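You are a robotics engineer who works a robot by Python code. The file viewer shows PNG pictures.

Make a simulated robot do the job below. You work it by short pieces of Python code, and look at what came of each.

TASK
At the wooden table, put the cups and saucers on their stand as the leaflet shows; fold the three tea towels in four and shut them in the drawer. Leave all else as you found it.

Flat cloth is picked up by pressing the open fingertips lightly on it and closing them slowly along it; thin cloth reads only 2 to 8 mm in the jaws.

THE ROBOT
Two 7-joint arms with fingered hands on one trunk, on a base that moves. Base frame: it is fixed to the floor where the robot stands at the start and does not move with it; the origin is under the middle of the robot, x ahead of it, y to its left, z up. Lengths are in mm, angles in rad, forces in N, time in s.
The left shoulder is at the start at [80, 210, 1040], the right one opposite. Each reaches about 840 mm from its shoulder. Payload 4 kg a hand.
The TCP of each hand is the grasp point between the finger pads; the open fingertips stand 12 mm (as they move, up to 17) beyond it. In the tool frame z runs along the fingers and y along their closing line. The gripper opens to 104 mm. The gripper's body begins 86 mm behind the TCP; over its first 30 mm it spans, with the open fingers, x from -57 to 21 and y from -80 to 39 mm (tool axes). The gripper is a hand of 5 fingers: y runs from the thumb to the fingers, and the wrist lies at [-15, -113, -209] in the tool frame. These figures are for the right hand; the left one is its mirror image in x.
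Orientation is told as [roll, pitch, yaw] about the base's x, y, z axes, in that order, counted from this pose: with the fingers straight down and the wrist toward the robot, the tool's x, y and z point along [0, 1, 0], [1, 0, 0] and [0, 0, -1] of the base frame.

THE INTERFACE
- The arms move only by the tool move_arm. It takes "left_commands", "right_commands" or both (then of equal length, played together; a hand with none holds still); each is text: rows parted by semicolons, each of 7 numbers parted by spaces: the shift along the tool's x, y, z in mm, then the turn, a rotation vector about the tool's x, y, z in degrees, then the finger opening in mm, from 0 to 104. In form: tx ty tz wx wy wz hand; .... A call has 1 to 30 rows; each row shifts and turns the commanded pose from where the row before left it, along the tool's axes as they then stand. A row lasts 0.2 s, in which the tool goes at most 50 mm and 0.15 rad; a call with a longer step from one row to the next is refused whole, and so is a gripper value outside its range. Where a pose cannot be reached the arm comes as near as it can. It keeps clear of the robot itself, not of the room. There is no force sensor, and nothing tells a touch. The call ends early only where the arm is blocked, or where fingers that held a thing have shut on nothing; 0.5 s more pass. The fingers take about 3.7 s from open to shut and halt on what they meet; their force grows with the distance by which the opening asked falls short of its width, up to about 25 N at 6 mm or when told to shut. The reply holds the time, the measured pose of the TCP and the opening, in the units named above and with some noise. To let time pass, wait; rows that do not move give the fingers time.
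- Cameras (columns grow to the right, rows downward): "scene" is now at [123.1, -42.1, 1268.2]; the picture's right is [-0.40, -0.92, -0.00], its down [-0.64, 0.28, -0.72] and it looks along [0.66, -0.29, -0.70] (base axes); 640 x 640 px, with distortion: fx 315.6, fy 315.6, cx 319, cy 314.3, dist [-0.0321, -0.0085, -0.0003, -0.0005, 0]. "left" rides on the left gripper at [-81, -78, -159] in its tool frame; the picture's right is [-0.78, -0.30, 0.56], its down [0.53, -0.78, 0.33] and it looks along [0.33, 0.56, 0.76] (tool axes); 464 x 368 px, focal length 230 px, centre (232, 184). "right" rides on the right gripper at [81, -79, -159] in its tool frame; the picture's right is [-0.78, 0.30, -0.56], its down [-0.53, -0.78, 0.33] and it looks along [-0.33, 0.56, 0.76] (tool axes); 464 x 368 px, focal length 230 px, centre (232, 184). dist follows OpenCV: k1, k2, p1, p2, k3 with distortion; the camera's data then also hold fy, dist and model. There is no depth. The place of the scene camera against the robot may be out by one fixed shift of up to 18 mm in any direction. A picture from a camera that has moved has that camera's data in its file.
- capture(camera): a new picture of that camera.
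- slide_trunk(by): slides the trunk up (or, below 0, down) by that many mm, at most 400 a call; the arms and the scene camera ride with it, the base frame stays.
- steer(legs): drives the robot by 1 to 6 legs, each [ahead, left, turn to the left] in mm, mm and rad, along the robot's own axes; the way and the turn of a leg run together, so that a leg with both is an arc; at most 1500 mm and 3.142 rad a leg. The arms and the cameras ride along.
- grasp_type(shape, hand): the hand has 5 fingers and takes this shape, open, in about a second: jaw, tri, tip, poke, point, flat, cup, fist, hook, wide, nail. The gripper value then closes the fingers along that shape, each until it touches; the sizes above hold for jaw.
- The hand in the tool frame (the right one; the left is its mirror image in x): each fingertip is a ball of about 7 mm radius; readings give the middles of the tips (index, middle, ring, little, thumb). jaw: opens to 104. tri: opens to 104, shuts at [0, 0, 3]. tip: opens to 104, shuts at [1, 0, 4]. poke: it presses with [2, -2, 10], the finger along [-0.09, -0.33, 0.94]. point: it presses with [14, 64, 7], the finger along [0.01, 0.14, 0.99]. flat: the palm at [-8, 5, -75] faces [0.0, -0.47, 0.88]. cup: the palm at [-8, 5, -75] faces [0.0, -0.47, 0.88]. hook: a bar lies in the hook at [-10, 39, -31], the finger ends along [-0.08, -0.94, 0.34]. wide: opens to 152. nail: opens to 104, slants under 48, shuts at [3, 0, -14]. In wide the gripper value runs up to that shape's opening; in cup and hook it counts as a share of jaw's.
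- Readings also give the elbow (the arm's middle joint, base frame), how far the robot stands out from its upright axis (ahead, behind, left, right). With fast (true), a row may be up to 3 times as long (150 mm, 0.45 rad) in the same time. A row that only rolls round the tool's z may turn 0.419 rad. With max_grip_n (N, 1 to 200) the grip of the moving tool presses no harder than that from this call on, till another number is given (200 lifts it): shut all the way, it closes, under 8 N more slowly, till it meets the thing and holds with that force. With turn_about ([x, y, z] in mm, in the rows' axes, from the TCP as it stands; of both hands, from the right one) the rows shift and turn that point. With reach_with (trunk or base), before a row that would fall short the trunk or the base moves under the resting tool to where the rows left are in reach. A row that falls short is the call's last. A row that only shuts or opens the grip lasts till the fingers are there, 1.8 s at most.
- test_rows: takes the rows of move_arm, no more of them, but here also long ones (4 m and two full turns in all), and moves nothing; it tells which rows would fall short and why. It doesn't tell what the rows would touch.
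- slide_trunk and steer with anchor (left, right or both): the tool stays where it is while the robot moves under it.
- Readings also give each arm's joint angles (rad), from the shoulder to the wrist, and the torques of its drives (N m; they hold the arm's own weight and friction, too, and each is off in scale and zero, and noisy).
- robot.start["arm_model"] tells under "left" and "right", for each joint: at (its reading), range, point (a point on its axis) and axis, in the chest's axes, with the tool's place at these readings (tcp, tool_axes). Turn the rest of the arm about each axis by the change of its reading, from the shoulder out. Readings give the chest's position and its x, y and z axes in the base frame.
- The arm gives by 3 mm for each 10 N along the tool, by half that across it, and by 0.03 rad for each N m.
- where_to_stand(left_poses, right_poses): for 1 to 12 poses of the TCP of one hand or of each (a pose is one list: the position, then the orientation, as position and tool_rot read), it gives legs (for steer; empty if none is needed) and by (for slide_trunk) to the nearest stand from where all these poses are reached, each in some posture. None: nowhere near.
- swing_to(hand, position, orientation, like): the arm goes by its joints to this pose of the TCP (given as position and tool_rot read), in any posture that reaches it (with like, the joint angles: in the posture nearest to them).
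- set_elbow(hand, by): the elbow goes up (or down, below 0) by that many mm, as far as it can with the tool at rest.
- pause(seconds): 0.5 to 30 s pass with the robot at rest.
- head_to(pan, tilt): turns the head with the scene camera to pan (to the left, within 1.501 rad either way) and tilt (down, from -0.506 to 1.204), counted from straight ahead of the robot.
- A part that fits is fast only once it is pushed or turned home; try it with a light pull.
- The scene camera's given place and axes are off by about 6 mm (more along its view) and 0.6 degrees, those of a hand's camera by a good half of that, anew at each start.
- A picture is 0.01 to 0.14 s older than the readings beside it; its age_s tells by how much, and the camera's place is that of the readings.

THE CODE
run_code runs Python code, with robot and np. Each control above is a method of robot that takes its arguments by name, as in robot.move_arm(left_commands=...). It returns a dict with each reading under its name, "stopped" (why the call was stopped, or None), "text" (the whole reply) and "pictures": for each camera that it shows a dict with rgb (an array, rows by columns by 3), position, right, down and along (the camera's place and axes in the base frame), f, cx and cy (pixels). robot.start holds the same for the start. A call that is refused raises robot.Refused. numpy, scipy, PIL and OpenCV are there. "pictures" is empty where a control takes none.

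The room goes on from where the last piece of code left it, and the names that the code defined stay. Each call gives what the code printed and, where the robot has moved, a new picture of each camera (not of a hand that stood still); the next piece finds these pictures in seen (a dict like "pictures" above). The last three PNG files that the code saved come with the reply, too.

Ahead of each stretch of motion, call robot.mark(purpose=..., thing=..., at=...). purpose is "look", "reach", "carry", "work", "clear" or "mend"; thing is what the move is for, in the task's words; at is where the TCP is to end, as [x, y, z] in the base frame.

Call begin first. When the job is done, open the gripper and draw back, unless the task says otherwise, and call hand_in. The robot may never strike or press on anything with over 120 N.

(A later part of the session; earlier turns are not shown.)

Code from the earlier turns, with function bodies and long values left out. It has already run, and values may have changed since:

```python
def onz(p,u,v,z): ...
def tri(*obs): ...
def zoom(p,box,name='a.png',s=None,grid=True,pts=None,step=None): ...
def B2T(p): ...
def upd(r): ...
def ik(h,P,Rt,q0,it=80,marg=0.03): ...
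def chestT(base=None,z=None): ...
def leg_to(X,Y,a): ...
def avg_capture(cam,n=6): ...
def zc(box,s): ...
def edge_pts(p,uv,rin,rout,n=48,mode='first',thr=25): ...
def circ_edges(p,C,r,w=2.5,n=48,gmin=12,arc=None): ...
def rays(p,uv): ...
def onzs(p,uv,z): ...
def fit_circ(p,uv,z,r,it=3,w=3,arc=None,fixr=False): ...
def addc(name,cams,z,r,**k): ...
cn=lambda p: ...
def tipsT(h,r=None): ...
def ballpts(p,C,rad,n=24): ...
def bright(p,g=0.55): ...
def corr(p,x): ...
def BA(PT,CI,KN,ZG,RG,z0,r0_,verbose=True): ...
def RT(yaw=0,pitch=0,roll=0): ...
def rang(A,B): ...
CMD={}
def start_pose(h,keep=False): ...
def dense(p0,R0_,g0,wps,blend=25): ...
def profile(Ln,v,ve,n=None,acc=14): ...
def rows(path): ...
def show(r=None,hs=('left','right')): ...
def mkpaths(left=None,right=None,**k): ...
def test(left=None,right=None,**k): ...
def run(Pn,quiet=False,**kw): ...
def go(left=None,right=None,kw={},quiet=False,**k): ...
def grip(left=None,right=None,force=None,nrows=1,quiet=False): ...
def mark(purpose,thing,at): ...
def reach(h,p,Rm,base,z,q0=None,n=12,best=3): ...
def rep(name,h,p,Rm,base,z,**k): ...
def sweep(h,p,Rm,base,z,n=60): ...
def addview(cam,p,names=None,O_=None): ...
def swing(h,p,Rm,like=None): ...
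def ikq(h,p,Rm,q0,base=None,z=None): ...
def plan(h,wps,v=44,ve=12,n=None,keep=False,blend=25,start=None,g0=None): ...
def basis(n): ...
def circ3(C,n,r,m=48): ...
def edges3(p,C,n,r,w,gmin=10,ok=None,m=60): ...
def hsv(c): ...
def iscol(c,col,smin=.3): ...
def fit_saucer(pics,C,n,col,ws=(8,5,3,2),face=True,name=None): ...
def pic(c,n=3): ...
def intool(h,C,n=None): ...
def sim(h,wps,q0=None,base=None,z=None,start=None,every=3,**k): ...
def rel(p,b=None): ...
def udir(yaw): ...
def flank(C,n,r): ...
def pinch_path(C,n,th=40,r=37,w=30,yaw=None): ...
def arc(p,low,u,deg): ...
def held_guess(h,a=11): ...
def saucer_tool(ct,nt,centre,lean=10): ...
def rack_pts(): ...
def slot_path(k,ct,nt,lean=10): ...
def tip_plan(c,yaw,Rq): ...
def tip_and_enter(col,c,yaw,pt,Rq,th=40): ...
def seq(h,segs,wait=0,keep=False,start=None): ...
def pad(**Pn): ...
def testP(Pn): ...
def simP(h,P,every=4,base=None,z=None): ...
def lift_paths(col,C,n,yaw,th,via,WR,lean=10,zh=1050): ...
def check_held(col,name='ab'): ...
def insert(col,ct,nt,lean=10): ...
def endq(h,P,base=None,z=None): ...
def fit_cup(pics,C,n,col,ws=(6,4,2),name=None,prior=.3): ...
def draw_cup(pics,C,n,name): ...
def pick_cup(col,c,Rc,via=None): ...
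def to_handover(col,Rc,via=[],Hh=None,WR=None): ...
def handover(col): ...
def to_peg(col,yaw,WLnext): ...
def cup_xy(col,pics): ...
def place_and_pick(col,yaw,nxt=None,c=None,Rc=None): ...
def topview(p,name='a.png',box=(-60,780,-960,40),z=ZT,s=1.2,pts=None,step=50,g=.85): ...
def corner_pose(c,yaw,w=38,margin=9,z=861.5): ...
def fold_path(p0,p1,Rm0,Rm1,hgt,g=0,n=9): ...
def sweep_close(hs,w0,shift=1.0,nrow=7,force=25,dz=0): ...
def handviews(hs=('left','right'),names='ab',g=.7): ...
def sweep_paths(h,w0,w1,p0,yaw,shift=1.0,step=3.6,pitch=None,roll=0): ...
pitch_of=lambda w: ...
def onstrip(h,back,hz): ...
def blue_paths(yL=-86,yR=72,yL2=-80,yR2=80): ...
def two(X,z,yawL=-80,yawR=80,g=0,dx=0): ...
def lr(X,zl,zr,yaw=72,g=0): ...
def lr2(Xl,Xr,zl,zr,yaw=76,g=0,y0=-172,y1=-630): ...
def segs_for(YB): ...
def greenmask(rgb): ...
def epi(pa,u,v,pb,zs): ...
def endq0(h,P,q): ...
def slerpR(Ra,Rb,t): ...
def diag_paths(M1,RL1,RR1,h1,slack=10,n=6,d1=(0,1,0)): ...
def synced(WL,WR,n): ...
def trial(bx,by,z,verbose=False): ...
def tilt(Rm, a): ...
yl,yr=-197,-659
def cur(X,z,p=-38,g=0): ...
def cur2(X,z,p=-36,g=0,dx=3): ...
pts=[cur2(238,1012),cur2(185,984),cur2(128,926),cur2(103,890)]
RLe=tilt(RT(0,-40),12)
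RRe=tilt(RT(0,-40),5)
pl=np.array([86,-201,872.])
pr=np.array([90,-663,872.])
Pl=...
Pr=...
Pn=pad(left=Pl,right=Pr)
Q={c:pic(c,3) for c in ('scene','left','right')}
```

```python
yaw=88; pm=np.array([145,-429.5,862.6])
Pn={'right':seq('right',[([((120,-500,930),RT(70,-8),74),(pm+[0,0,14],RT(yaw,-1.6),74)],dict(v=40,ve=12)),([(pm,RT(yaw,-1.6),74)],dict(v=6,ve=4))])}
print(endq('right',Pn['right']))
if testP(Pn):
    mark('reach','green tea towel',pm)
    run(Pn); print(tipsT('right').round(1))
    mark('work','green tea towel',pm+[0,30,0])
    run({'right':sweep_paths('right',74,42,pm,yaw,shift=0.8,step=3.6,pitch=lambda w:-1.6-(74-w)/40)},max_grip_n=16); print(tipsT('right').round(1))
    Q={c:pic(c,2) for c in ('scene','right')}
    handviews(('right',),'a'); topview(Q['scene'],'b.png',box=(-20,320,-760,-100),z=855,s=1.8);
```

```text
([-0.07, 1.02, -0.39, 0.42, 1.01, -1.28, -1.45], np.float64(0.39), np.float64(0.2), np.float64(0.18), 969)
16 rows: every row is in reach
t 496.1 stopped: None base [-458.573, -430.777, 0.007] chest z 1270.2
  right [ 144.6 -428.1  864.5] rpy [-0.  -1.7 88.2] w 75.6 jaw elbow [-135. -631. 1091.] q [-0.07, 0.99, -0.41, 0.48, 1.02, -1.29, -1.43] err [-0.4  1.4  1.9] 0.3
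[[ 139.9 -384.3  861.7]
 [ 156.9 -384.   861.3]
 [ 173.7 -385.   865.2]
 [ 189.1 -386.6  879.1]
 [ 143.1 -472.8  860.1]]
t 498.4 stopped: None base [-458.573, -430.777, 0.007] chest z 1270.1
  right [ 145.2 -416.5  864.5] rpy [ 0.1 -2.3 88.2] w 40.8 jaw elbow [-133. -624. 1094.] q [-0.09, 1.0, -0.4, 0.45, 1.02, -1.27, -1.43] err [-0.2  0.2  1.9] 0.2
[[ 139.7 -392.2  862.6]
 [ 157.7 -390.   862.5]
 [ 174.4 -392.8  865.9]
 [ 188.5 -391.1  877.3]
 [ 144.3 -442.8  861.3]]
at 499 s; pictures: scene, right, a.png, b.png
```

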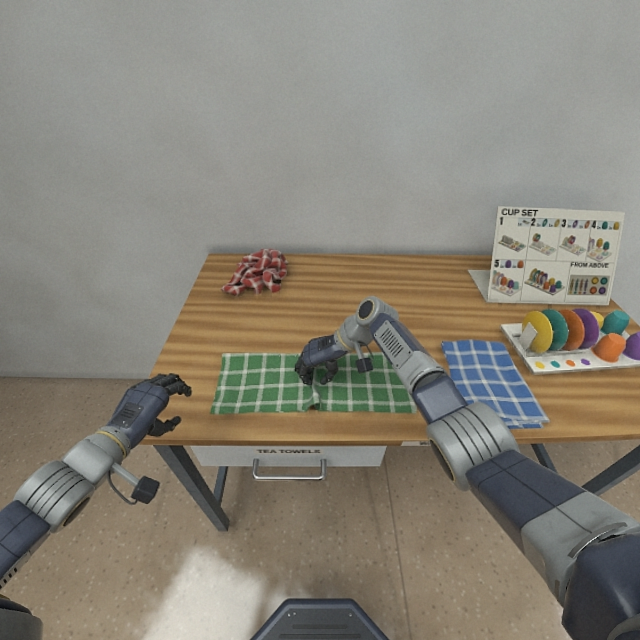

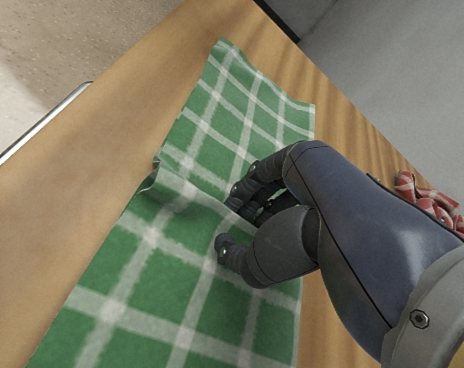

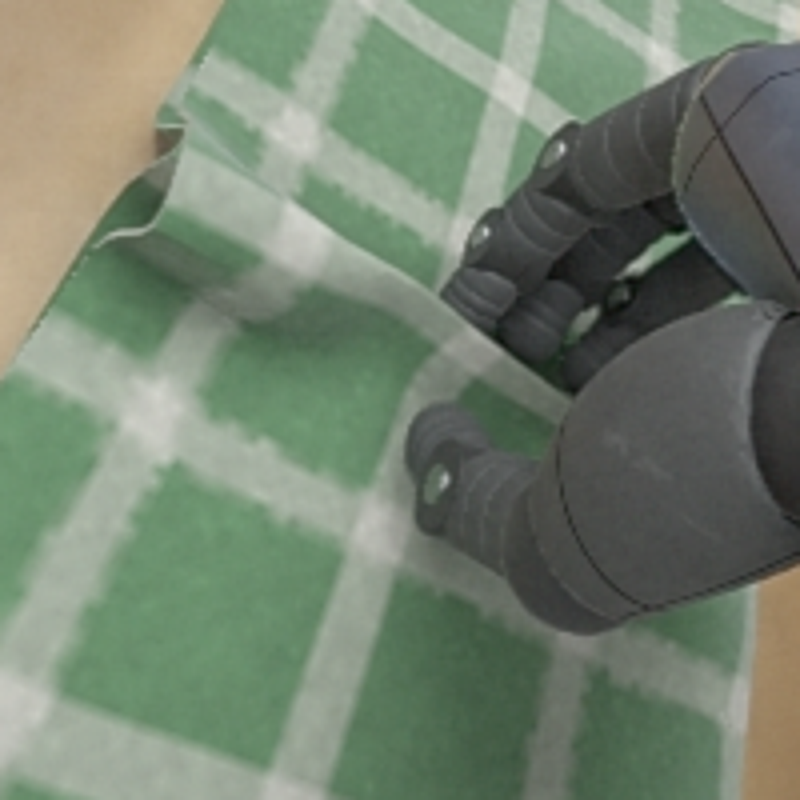

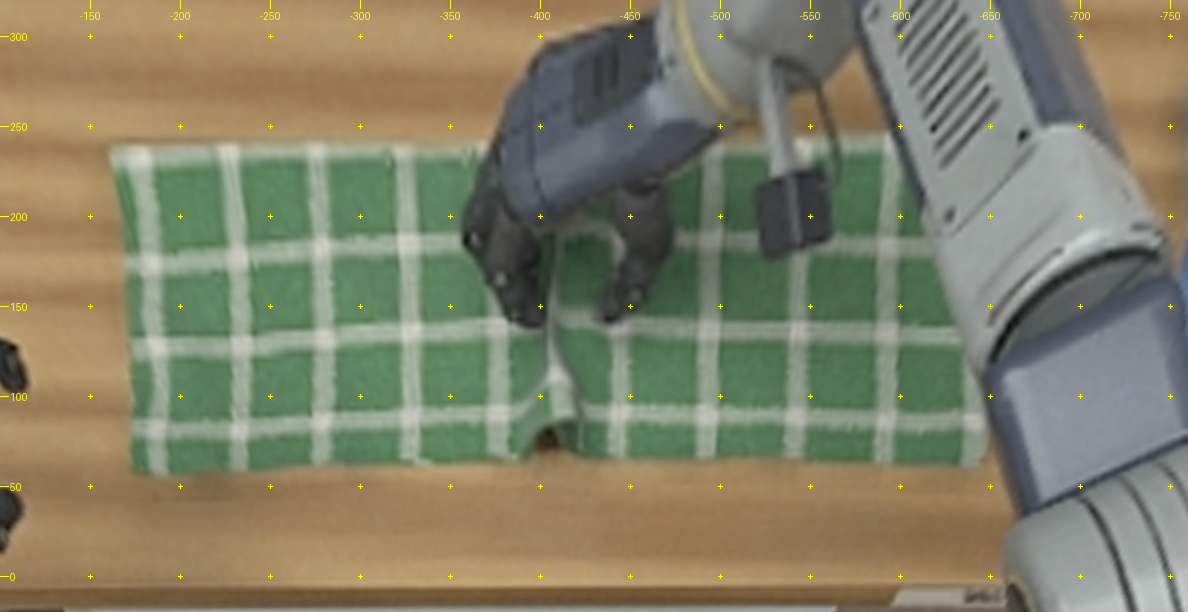

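```python
p=CMD['right'][0]
P=sweep_paths('right',42,8,p,yaw,shift=0.85,step=4.2,pitch=lambda w:-2.4); P+=[(P[-1][0],P[-1][1],0)]*4
run({'right':P},max_grip_n=18); print(tipsT('right').round(1)); handviews(('right',),'a')
p=CMD['right'][0]; up=np.array([135,-425,1128.])
mark('work','green tea towel',up)
Pn=mkpaths(right=[(p+[0,-4,60],RT(88),0),(up,RT(80,-6),0)],v=24,ve=8); print(endq('right',Pn['right']))
if testP(Pn): run(Pn)
Q={c:pic(c,1) for c in ('scene','left','right')}
```

```text
t 502.5 stopped: None base [-458.573, -430.777, 0.007] chest z 1270.1
  right [ 145.8 -400.8  865.2] rpy [-0.  -2.6 88.2] w 6.8 jaw elbow [-131. -615. 1098.] q [-0.13, 1.02, -0.39, 0.42, 1.03, -1.25, -1.43] err [-0.2  1.5  2.6] 0.3
[[ 140.2 -391.3  861.6]
 [ 157.2 -391.8  862.1]
 [ 174.2 -397.   864.3]
 [ 189.3 -394.9  876.9]
 [ 144.4 -408.2  863.4]]
([0.01, 1.22, -0.34, 0.96, 1.03, -1.68, -0.85], np.float64(0.33), np.float64(0.3), np.float64(0.08), 1105)
13 rows: every row is in reach
t 505.8 stopped: None base [-458.573, -430.777, 0.007] chest z 1269.2
  right [ 133.9 -425.7 1126.3] rpy [ 0.2 -6.1 79.8] w 5.0 jaw elbow [-103. -649. 1144.] q [0.01, 1.2, -0.34, 1.0, 1.03, -1.69, -0.83] err [-1.1 -0.7 -1.7] 0.3
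at 506 s; pictures: scene, right, a.png
```

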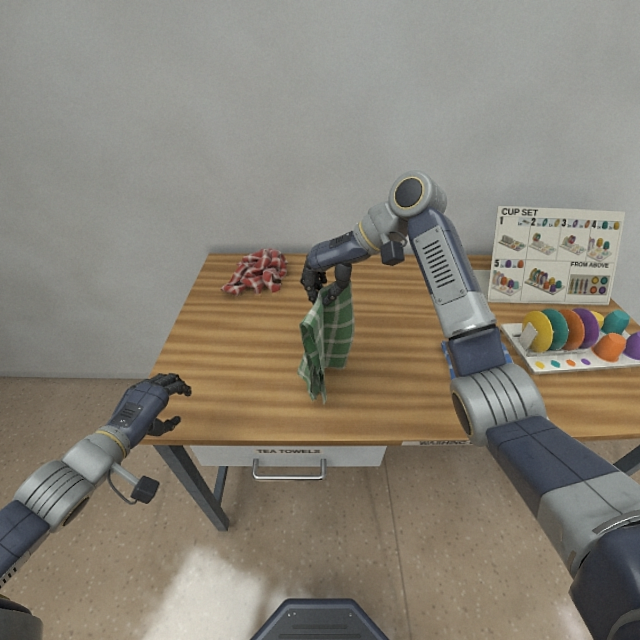

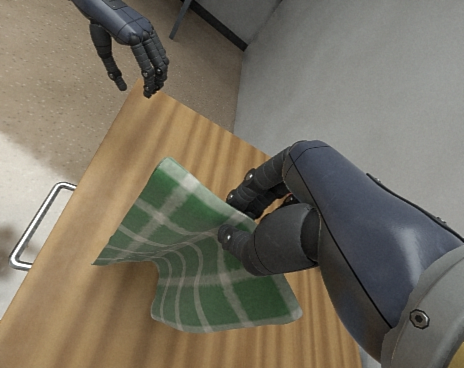

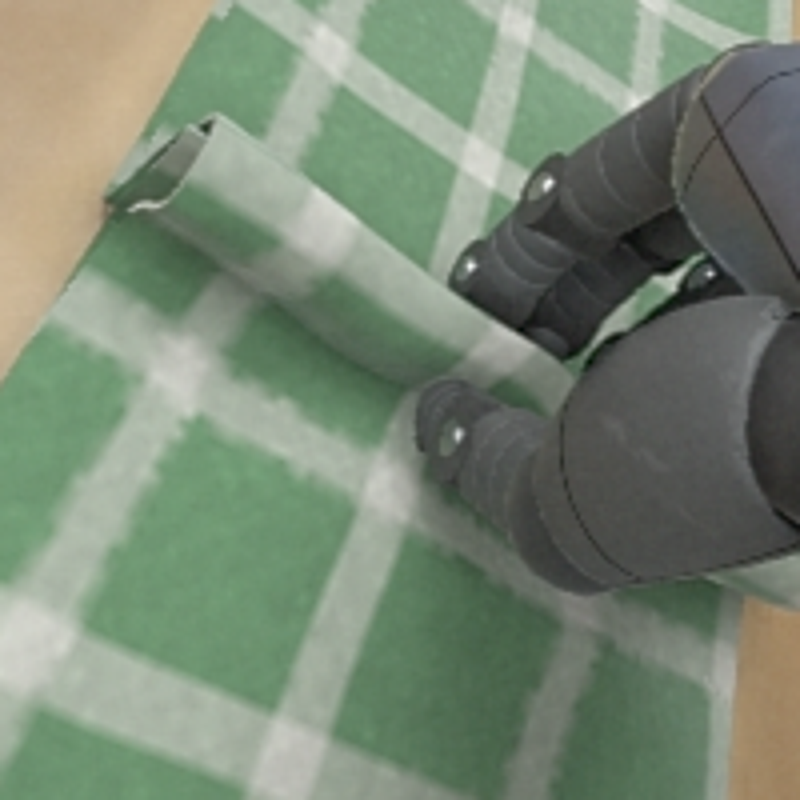

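```python
YG=-652
segs=[([((20,-580,1140),RT(42,-25),0),((-62,YG,1110),RT(14,-35),0),((-66,YG,1000),RT(10,-25),0),((-62,YG,905),RT(10,-15),0)],dict(v=32,ve=10,blend=50)),
      ([((0,YG,893),RT(8,-8),0),((150,YG,884),RT(5,0),0),((262,YG,878),RT(4,4),0)],dict(v=24,ve=8))]
P=seq('right',segs); simP('right',P,every=4); ok=testP({'right':P})
```

```text
r 3 [  86. -490. 1132.] q [0.2, 0.92, -0.27, 1.52, 0.97, -1.7, -0.58] el [-156. -687. 1074.] m 0.31 
   r 7 [  29. -567. 1138.] q [0.38, 0.63, -0.15, 1.99, 0.92, -1.71, -0.41] el [-229. -700. 1016.] m 0.30 
   r 11 [ -30. -623. 1122.] q [0.51, 0.25, -0.05, 2.36, 0.82, -1.59, -0.41] el [-332. -666.  974.] m 0.20 
   r 15 [ -64. -652. 1055.] q [0.55, -0.23, -0.01, 2.45, 0.71, -1.26, -0.6] el [-455. -593.  982.] m 0.12 
   r 19 [ -63. -652.  934.] q [0.5, -0.36, -0.09, 2.21, 0.52, -1.05, -0.67] el [-489. -581.  996.] m 0.36 
   r 23 [ -25. -652.  898.] q [0.48, -0.17, -0.2, 2.02, 0.33, -1.1, -0.47] el [-442. -611.  977.] m 0.54 
   r 27 [  70. -652.  889.] q [0.4, 0.23, -0.3, 1.67, 0.21, -1.19, -0.19] el [-333. -664.  974.] m 0.82 
   r 31 [ 165. -652.  883.] q [0.28, 0.59, -0.31, 1.21, 0.22, -1.15, -0.07] el [-234. -686. 1011.] m 0.86 
   r 35 [ 254. -652.  878.] q [0.16, 0.97, -0.29, 0.58, 0.29, -0.96, -0.08] el [-145. -680. 1086.] m 0.54 
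   r 36 [ 262. -652.  878.] q [0.14, 1.02, -0.29, 0.49, 0.3, -0.92, -0.09] el [-136. -678. 1097.] m 0.46 
37 rows: every row is in reach
at 509 s; pictures: scene
```

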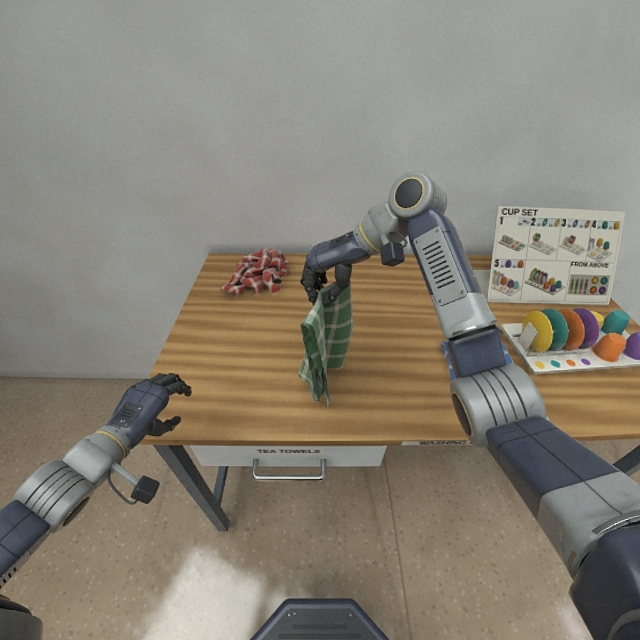

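```python
segs=[([((20,-580,1140),RT(42,-25),0),((-58,YG,1110),RT(14,-32),0),((-58,YG,975),RT(10,-20),0)],dict(v=30,ve=10,blend=50)),
      ([((30,YG,915),RT(8,-8),0),((150,YG,888),RT(5,0),0),((252,YG,880),RT(4,4),0)],dict(v=22,ve=8))]
P=seq('right',segs)
mark('carry','green tea towel',(252,YG,880))
if testP({'right':P}): run({'right':P})
Q={c:pic(c,2) for c in ('scene','right')}
topview(Q['scene'],'b.png',box=(-60,340,-1000,-500),z=858,s=2);
```

```text
37 rows: every row is in reach
t 517.0 stopped: None base [-458.573, -430.777, 0.007] chest z 1270.1
  right [ 253.7 -652.2  880.9] rpy [-0.1  3.5  4.1] w 4.0 jaw elbow [-148. -676. 1079.] q [0.14, 0.94, -0.24, 0.64, 0.24, -0.99, -0.09] err [ 1.7 -0.2  0.9] 0.5
at 517 s; pictures: scene, right, b.png
```

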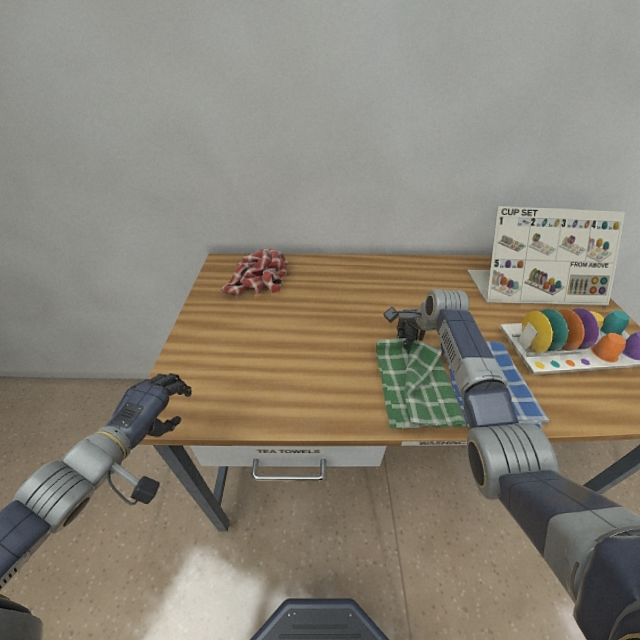

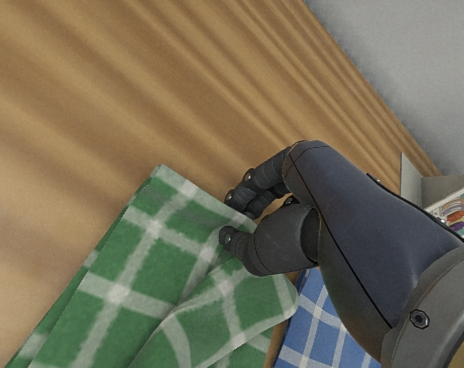

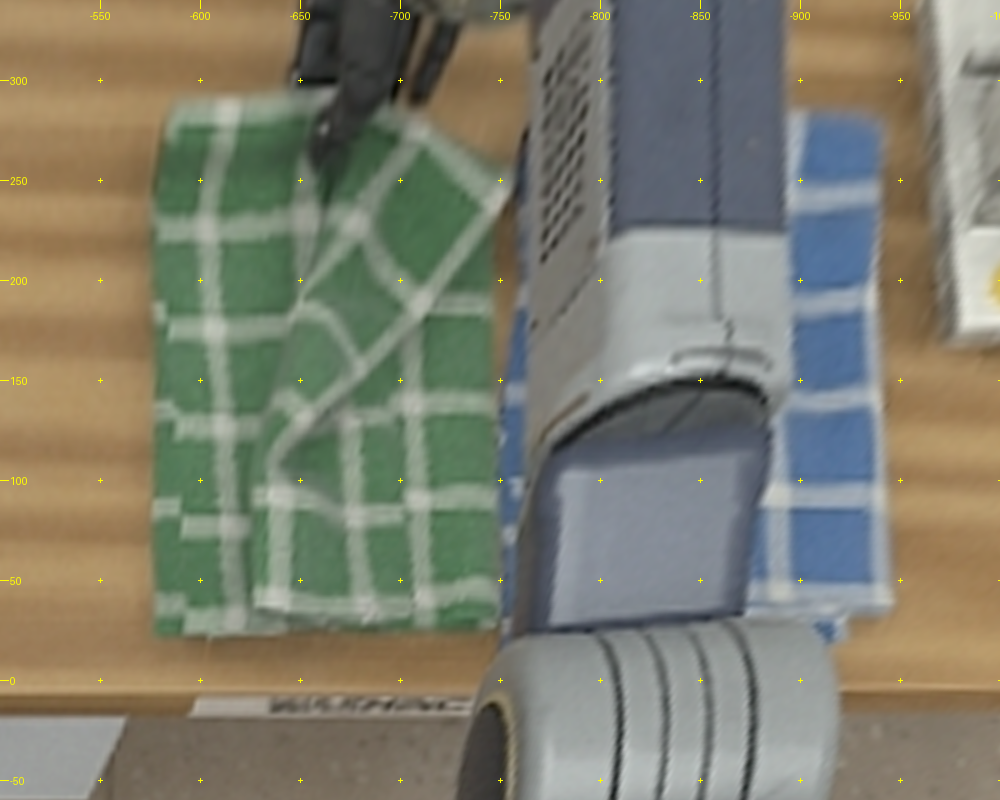

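```python
segs=[([((190,YG,1020),RT(6,-10),0),((110,YG,1135),RT(8,-22),0),((-58,YG,1125),RT(8,-32),0)],dict(v=28,ve=8,blend=50))]
P=seq('right',segs)
mark('mend','green tea towel',(-58,YG,1125))
if testP({'right':P}): run({'right':P})
```

```text
19 rows: right hand would fall short: row 18, 19 (row 18: the arm would meet the robot's body; short by 8.0 mm and 0.0 rad; the last pose is in reach with the trunk moved by 50.0 mm; with reach_with the robot looks for a place from which the rows are in reach)
right fingertips at the last pose, as now bent (base frame): [[471.0, -550.0, 1128.0], [469.0, -568.0, 1128.0], [460.0, -585.0, 1127.0], [452.0, -599.0, 1139.0], [456.0, -556.0, 1121.0]]
at 517 s; pictures: scene
```

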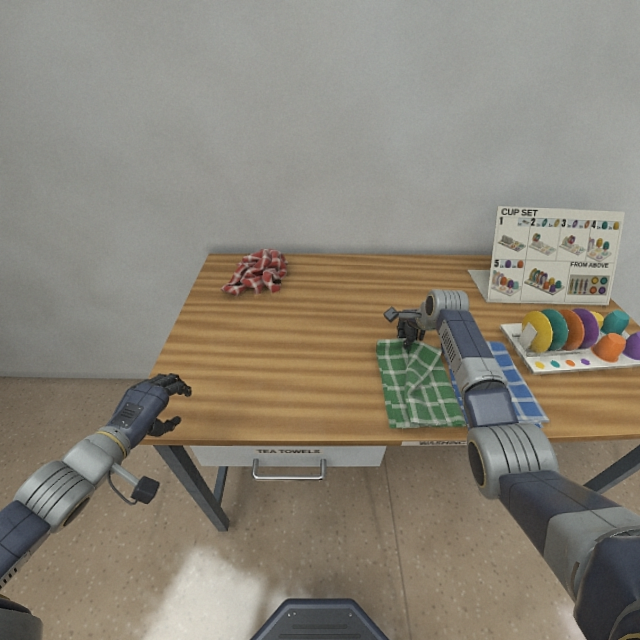

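```python
Q={c:pic(c,2) for c in ('scene','right','left')}
zoom(bright(Q['scene'],.7),(370,330,540,500),'a.png',s=5)
zoom(bright(Q['right'],.7),(40,150,320,368),'b.png',s=4)
```

```text
at 517 s; pictures: a.png, b.png
```

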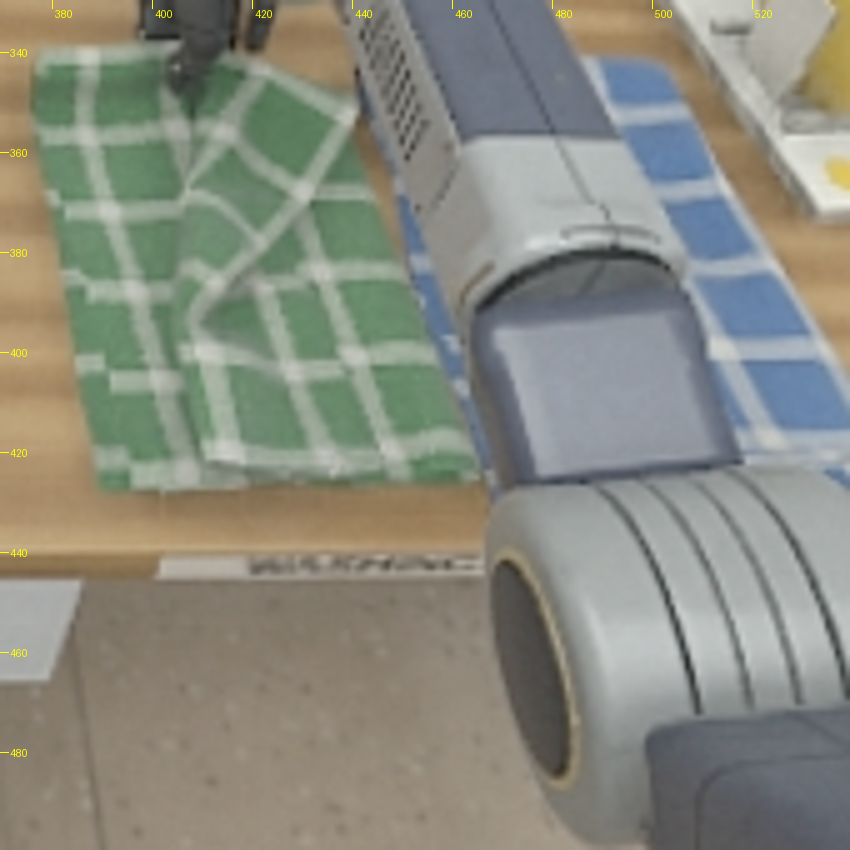

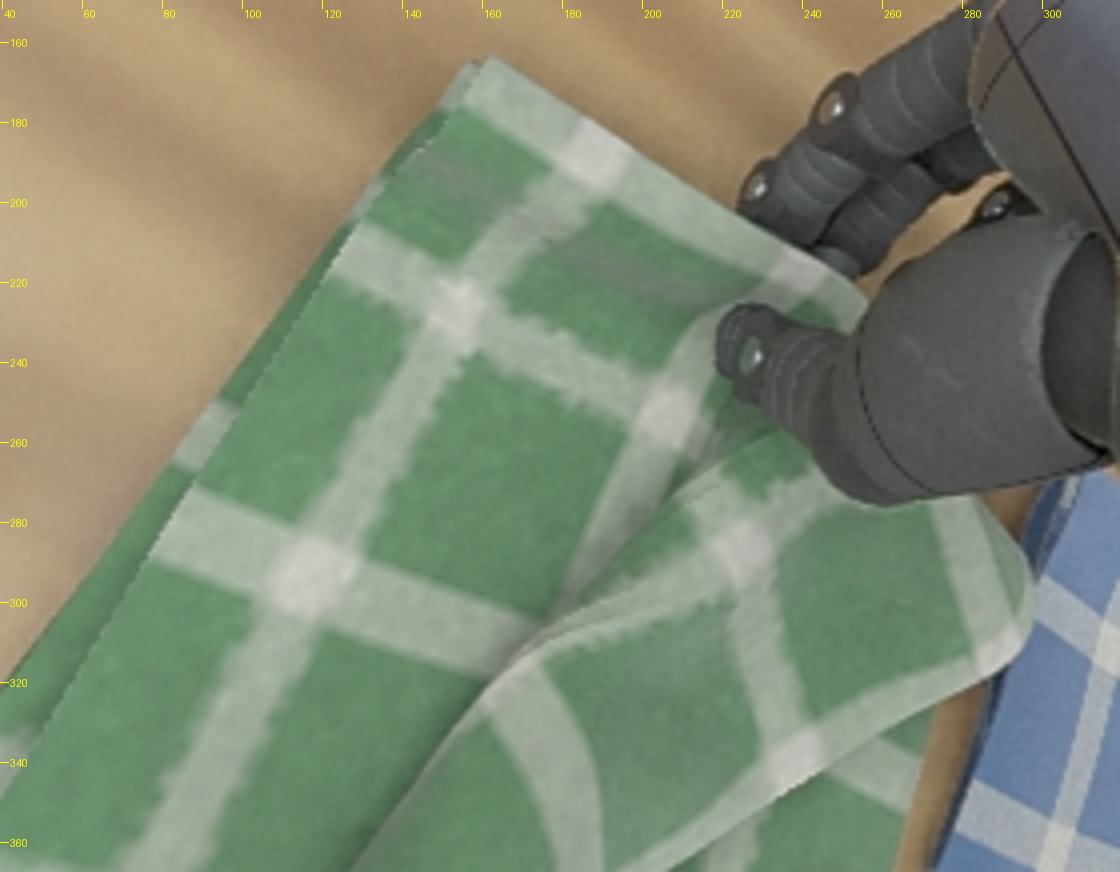

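```python
segs=[([((190,YG,1020),RT(8,-10),0),((110,YG,1122),RT(12,-22),0),((-52,YG,1112),RT(14,-32),0),((-62,YG,1000),RT(12,-22),0),((-60,YG,900),RT(10,-12),0)],dict(v=28,ve=8,blend=50))]
P=seq('right',segs)
mark('mend','green tea towel',(-60,YG,900))
if testP({'right':P}): run({'right':P})
```

```text
25 rows: every row is in reach
t 522.3 stopped: None base [-458.573, -430.777, 0.007] chest z 1269.9
  right [ -59.9 -651.8  901.2] rpy [  0.1 -12.    9.9] w 3.4 jaw elbow [-475. -586.  991.] q [0.51, -0.32, -0.14, 2.13, 0.42, -1.09, -0.62] err [0.1 0.2 1.2] 0.1
at 522 s; pictures: scene, right
```

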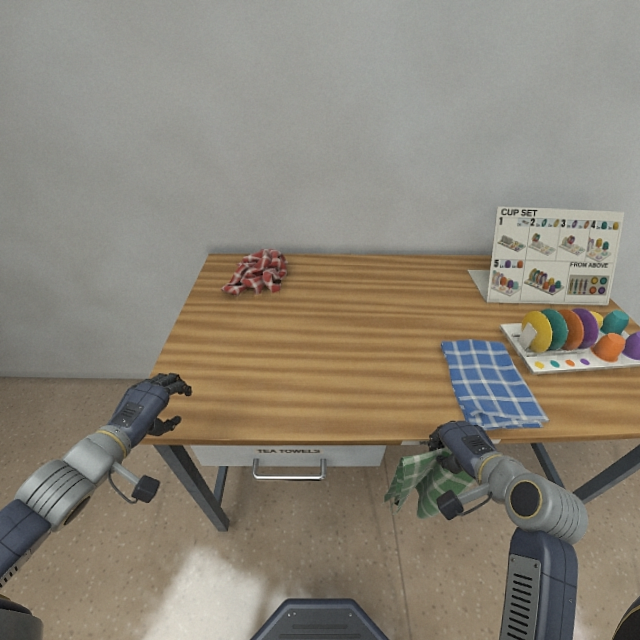

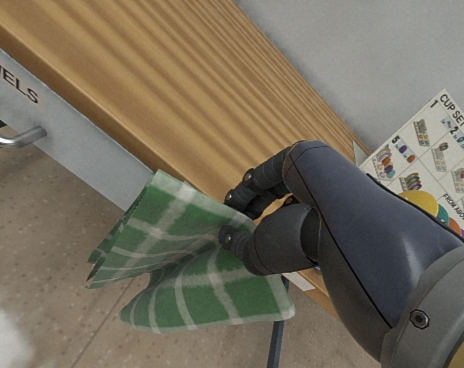

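```python
P=seq('right',[([((-15,YG,888),RT(10,-10),0),((70,YG,882),RT(12,-6),0)],dict(v=14,ve=8))])
mark('carry','green tea towel',(252,YG,880))
run({'right':P})
Q={c:pic(c,2) for c in ('scene','right')}
zoom(bright(Q['scene'],.7),(370,360,520,510),'a.png',s=6)
```

```text
t 524.8 stopped: None base [-458.573, -430.777, 0.007] chest z 1269.9
  right [  70.2 -651.9  881.1] rpy [ 0.1 -5.8 12. ] w 3.2 jaw elbow [-339. -660.  973.] q [0.4, 0.21, -0.26, 1.66, 0.31, -1.16, -0.35] err [ 0.2  0.1 -0.9] 0.2
at 525 s; pictures: scene, right, a.png
```

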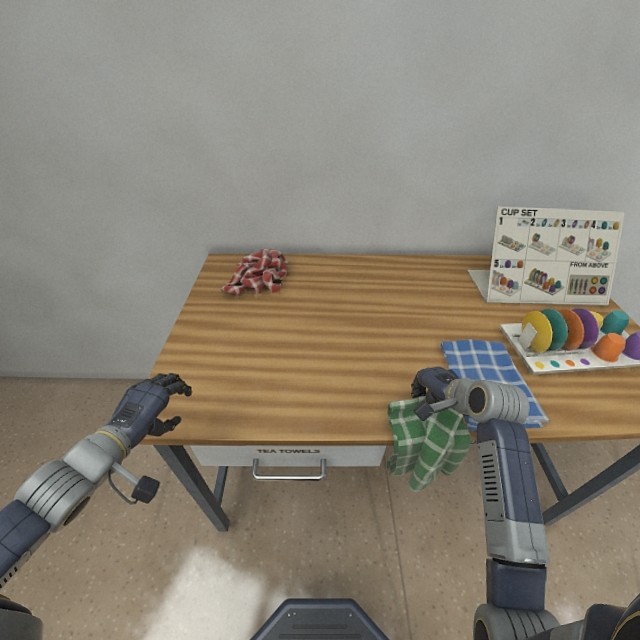

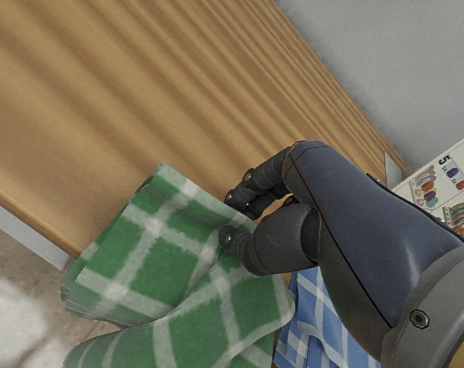

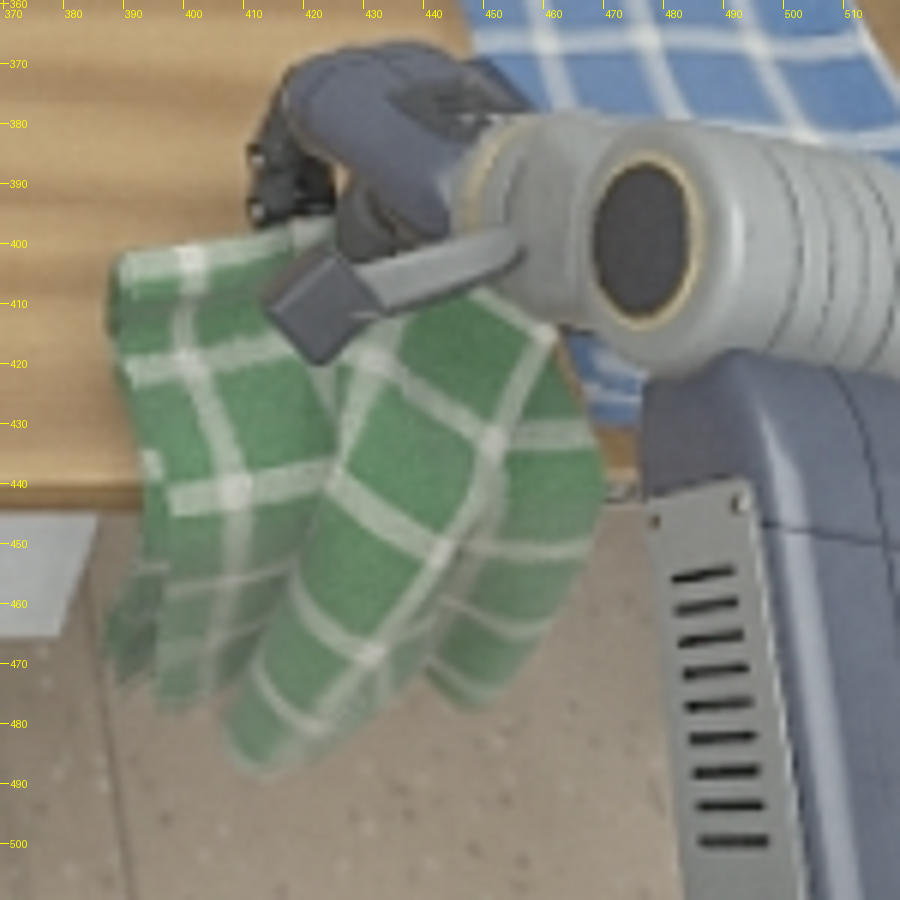

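```python
P=seq('right',[([((120,YG+3,880),RT(32,4),0)],dict(v=12,ve=8))]); print(endq('right',P))
run({'right':P})
Q={c:pic(c,2) for c in ('scene','right')}
zoom(bright(Q['scene'],.7),(370,350,520,500),'a.png',s=6)
```

```text
([0.37, 0.58, -0.31, 1.25, 0.51, -1.33, -0.63], np.float64(0.68), np.float64(0.2), np.float64(0.05), 975)
t 529.6 stopped: None base [-458.573, -430.777, 0.007] chest z 1269.9
  right [ 120.2 -648.9  880.7] rpy [-0.4  3.9 31.9] w 3.2 jaw elbow [-244. -696. 1006.] q [0.37, 0.56, -0.3, 1.28, 0.5, -1.34, -0.63] err [0.2 0.1 0.7] 0.4
at 530 s; pictures: scene, right, a.png
```

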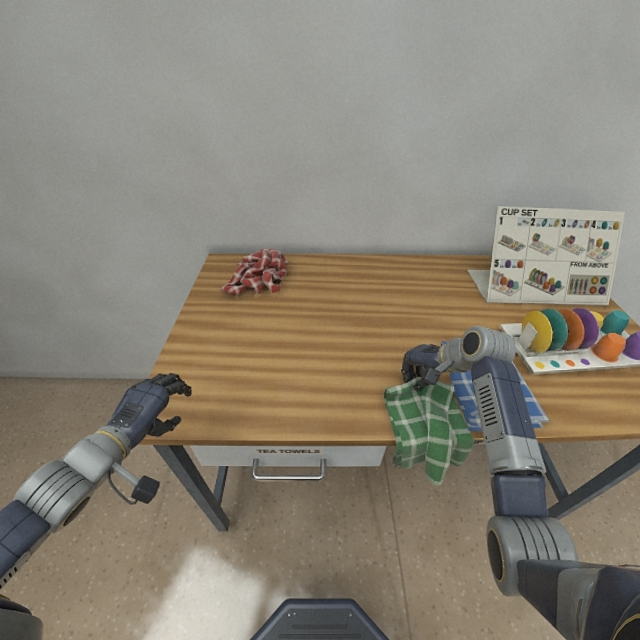

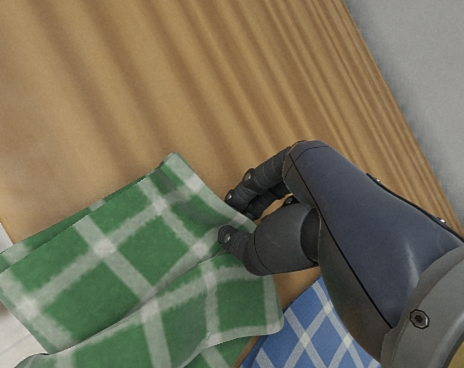

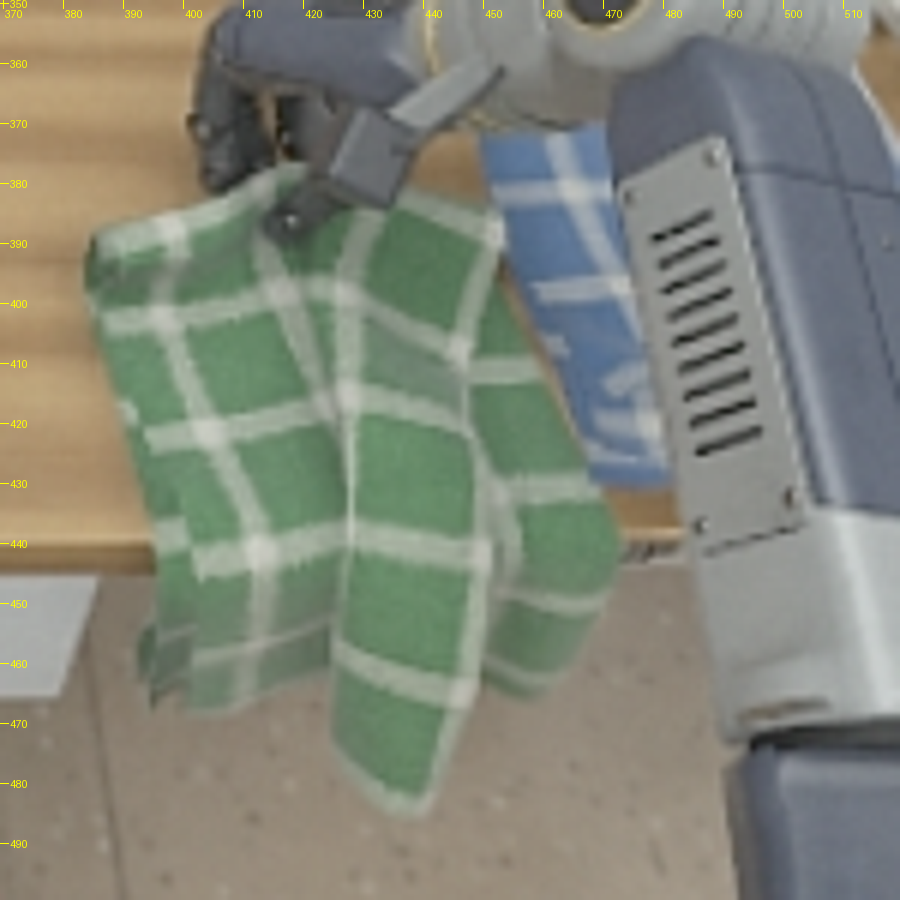

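```python
pe=np.array([245,YG+8,876.])
P=seq('right',[([(pe,RT(30,3),0)],dict(v=18,ve=6))]); print(endq('right',P))
run({'right':P},quiet=True)
mark('clear','green tea towel',(200,-690,960))
P=seq('right',[(6,36),([(pe+[-4,0,50],RT(30,0),40),((190,-700,965),RT(55,-10),30)],dict(v=24,ve=10))]); print(endq('right',P))
run({'right':P})
Q={c:pic(c,3) for c in ('scene','right','left')}
topview(Q['scene'],'b.png',box=(-60,340,-1000,-500),z=858,s=2);
```

```text
([0.19, 1.03, -0.25, 0.45, 0.6, -1.0, -0.73], np.float64(0.41), np.float64(0.1), np.float64(0.14), 1015)
([0.43, 0.98, -0.15, 0.74, 0.91, -1.46, -1.27], np.float64(0.41), np.float64(0.1), np.float64(0.11), 1082)
t 537.7 stopped: None base [-458.573, -430.777, 0.007] chest z 1269.8
  right [ 189.7 -699.3  965.4] rpy [ 0.  -9.7 55.1] w 28.8 jaw elbow [-164. -743. 1084.] q [0.44, 0.97, -0.19, 0.78, 0.93, -1.47, -1.24] err [-0.3  0.7  0.4] 0.3
at 538 s; pictures: scene, right, b.png
```

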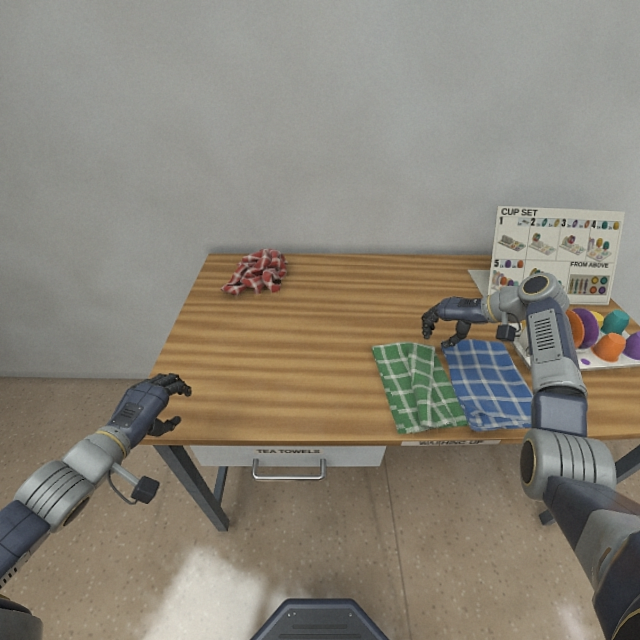

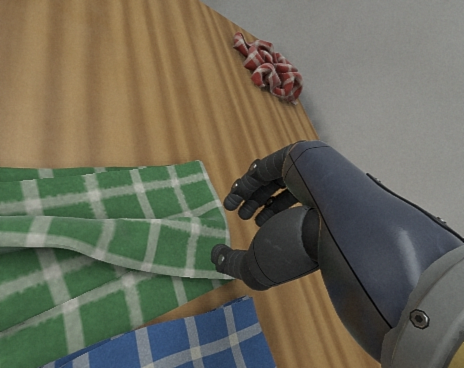

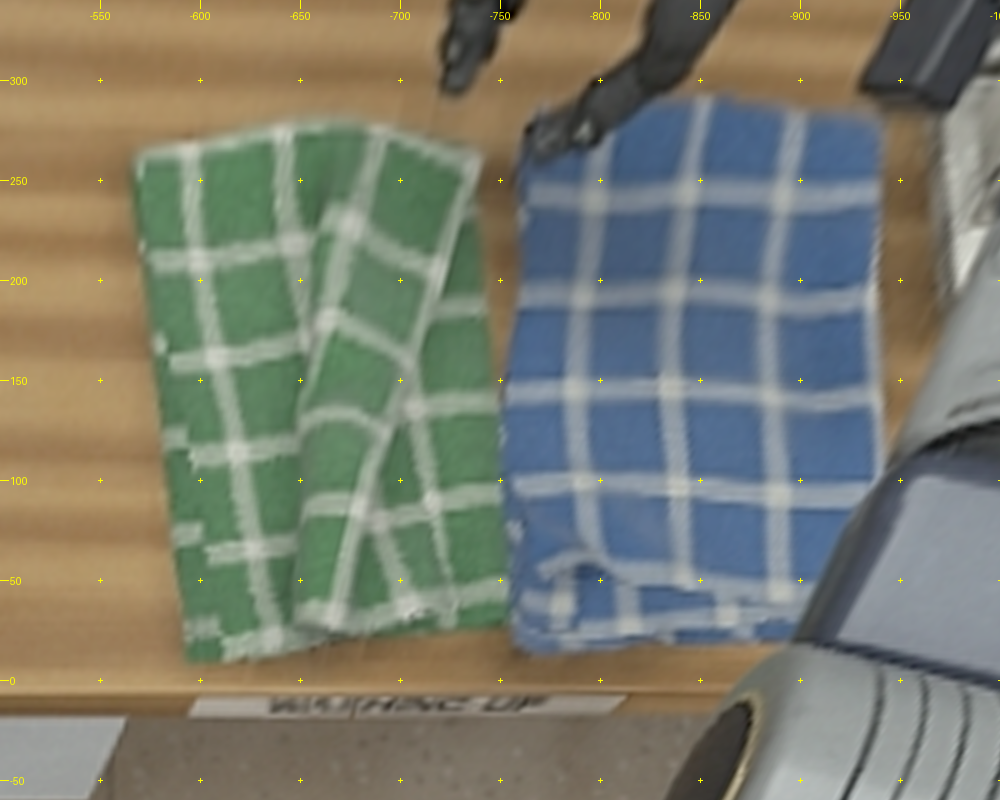

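```python
S,Rr=pic('scene',6),pic('right',4)
zoom(bright(S,.7),(365,330,480,445),'a.png',s=9,step=5)
zoom(bright(Rr,.7),(0,150,260,368),'b.png',s=4,step=10)
zoom(bright(Q['left'],.7),(300,40,464,200),'c.png',s=6,step=10)
```

```text
at 538 s; pictures: a.png, b.png, c.png
```

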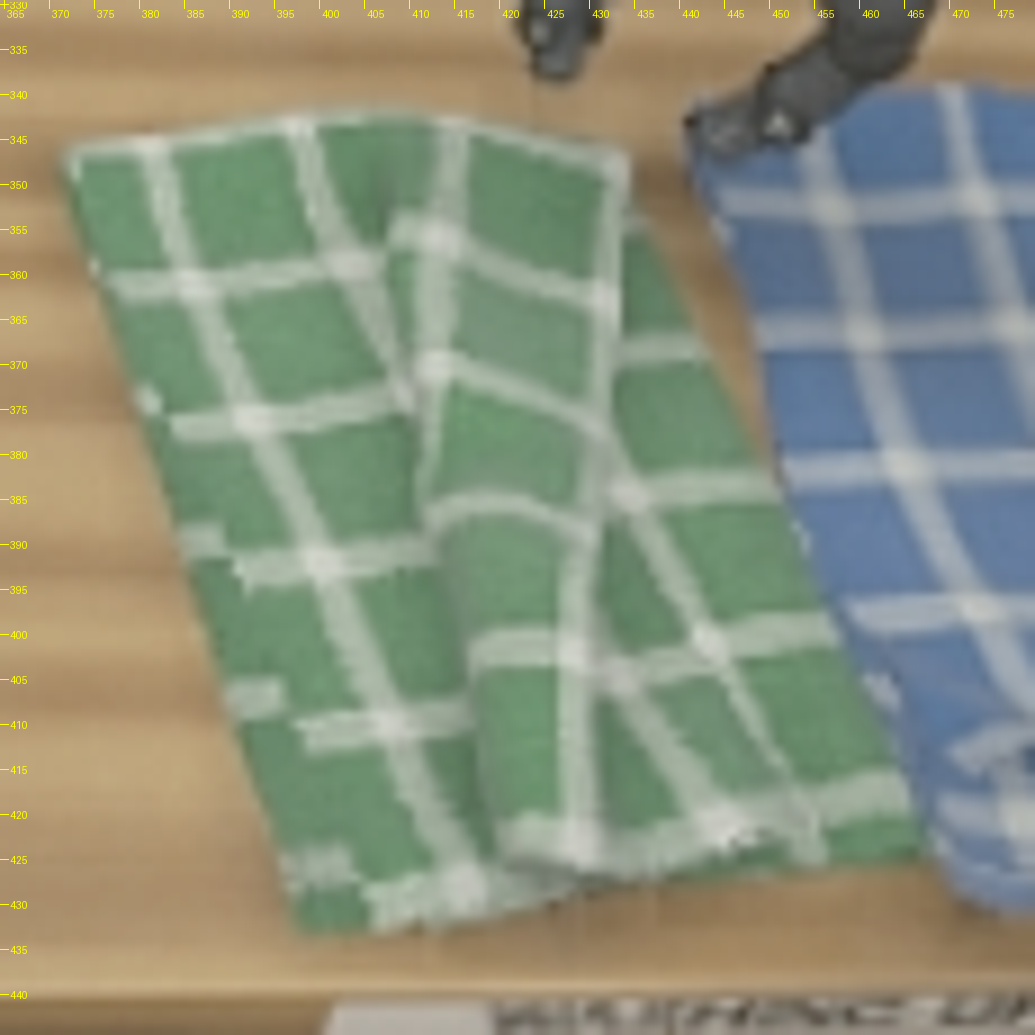

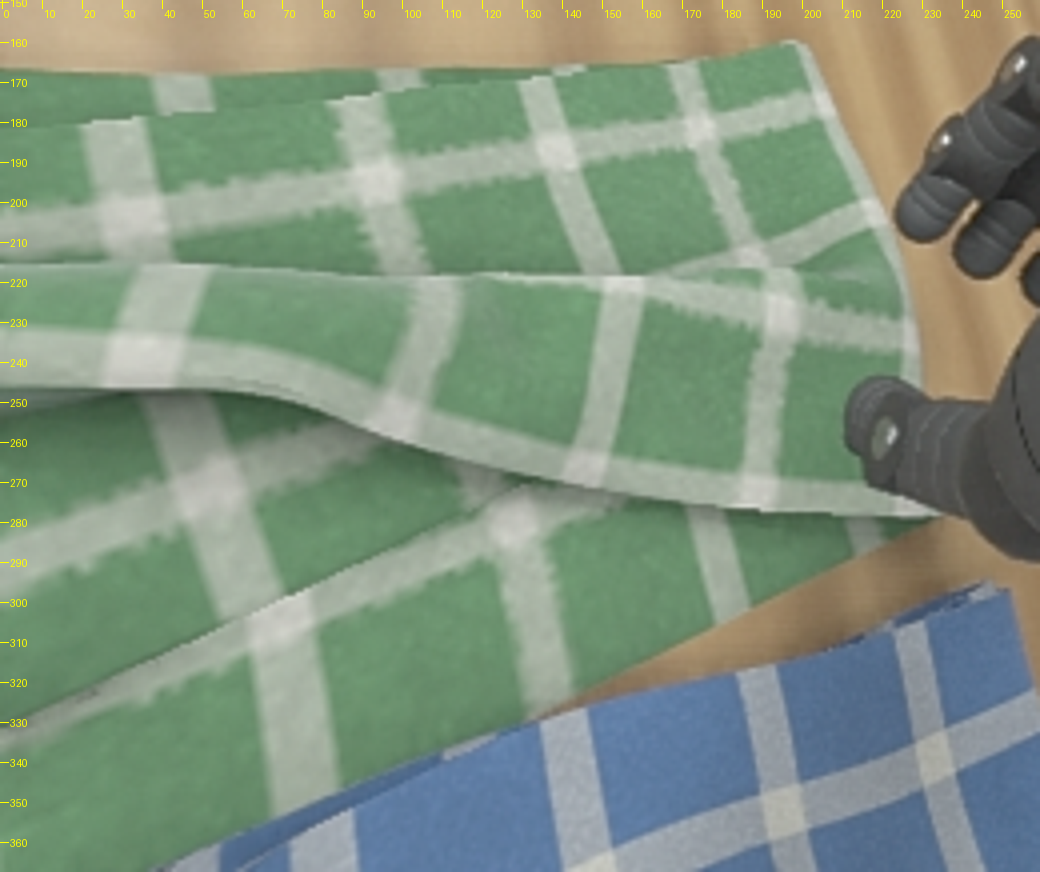

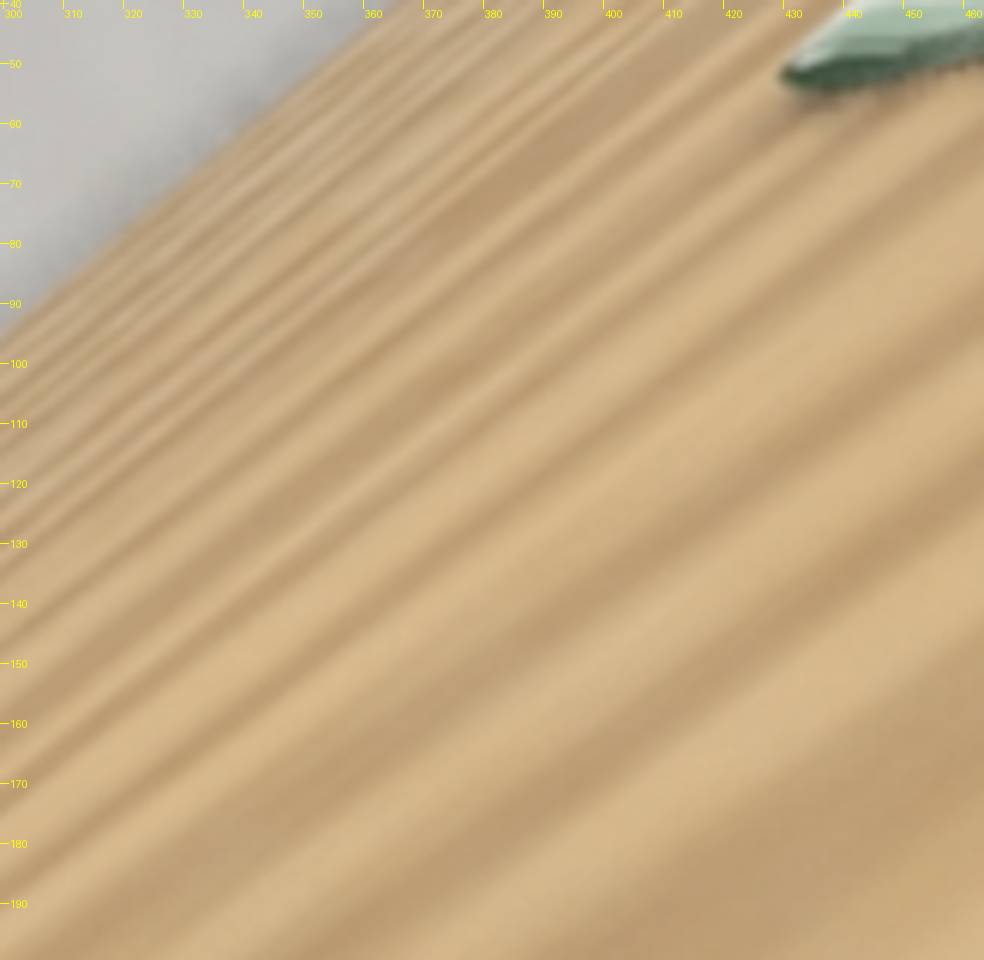

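```python
for nm,a,b in [('t1',(428,402),(35,240)),('t2',(429,388.5),(98,254)),('t1 left',(417.5,402),(42,216)),('t2 top',(419,385),(109,228)),('wing x',(433.5,404.5),(52,272)),('bottom x',(443,401),(69,305)),('left x',(407.5,410),(31,203)),('t3',(431,377),(145,266))]:
    X,e=tri((S,*a),(Rr,*b)); print(nm,X.round(1),e)
for z in (870,875,880): print(onz(S,428.5,423,z).round(1),onz(S,420,422,z).round(1))
```

```text
t1 [  69.4 -669.1  883.3] [0.8, 0.8]
t2 [ 112.4 -684.7  873.7] [0.8, 0.8]
t1 left [  73.5 -647.5  876.9] [0.8, 0.8]
t2 top [ 122.4 -662.4  874.5] [0.2, 0.2]
wing x [  80.5 -690.6  856.6] [0.2, 0.2]
bottom x [  92.6 -718.6  851.6] [0.6, 0.6]
left x [  66.2 -626.9  856.2] [0.3, 0.3]
t3 [ 154.1 -702.2  864. ] [0.0, 0.0]
[  25.8 -661.8  870. ] [  28.3 -643.7  870. ]
[  23.  -659.9  875. ] [  25.5 -641.9  875. ]
[  20.2 -658.   880. ] [  22.7 -640.1  880. ]
at 538 s; pictures: none, as the robot has not moved
```

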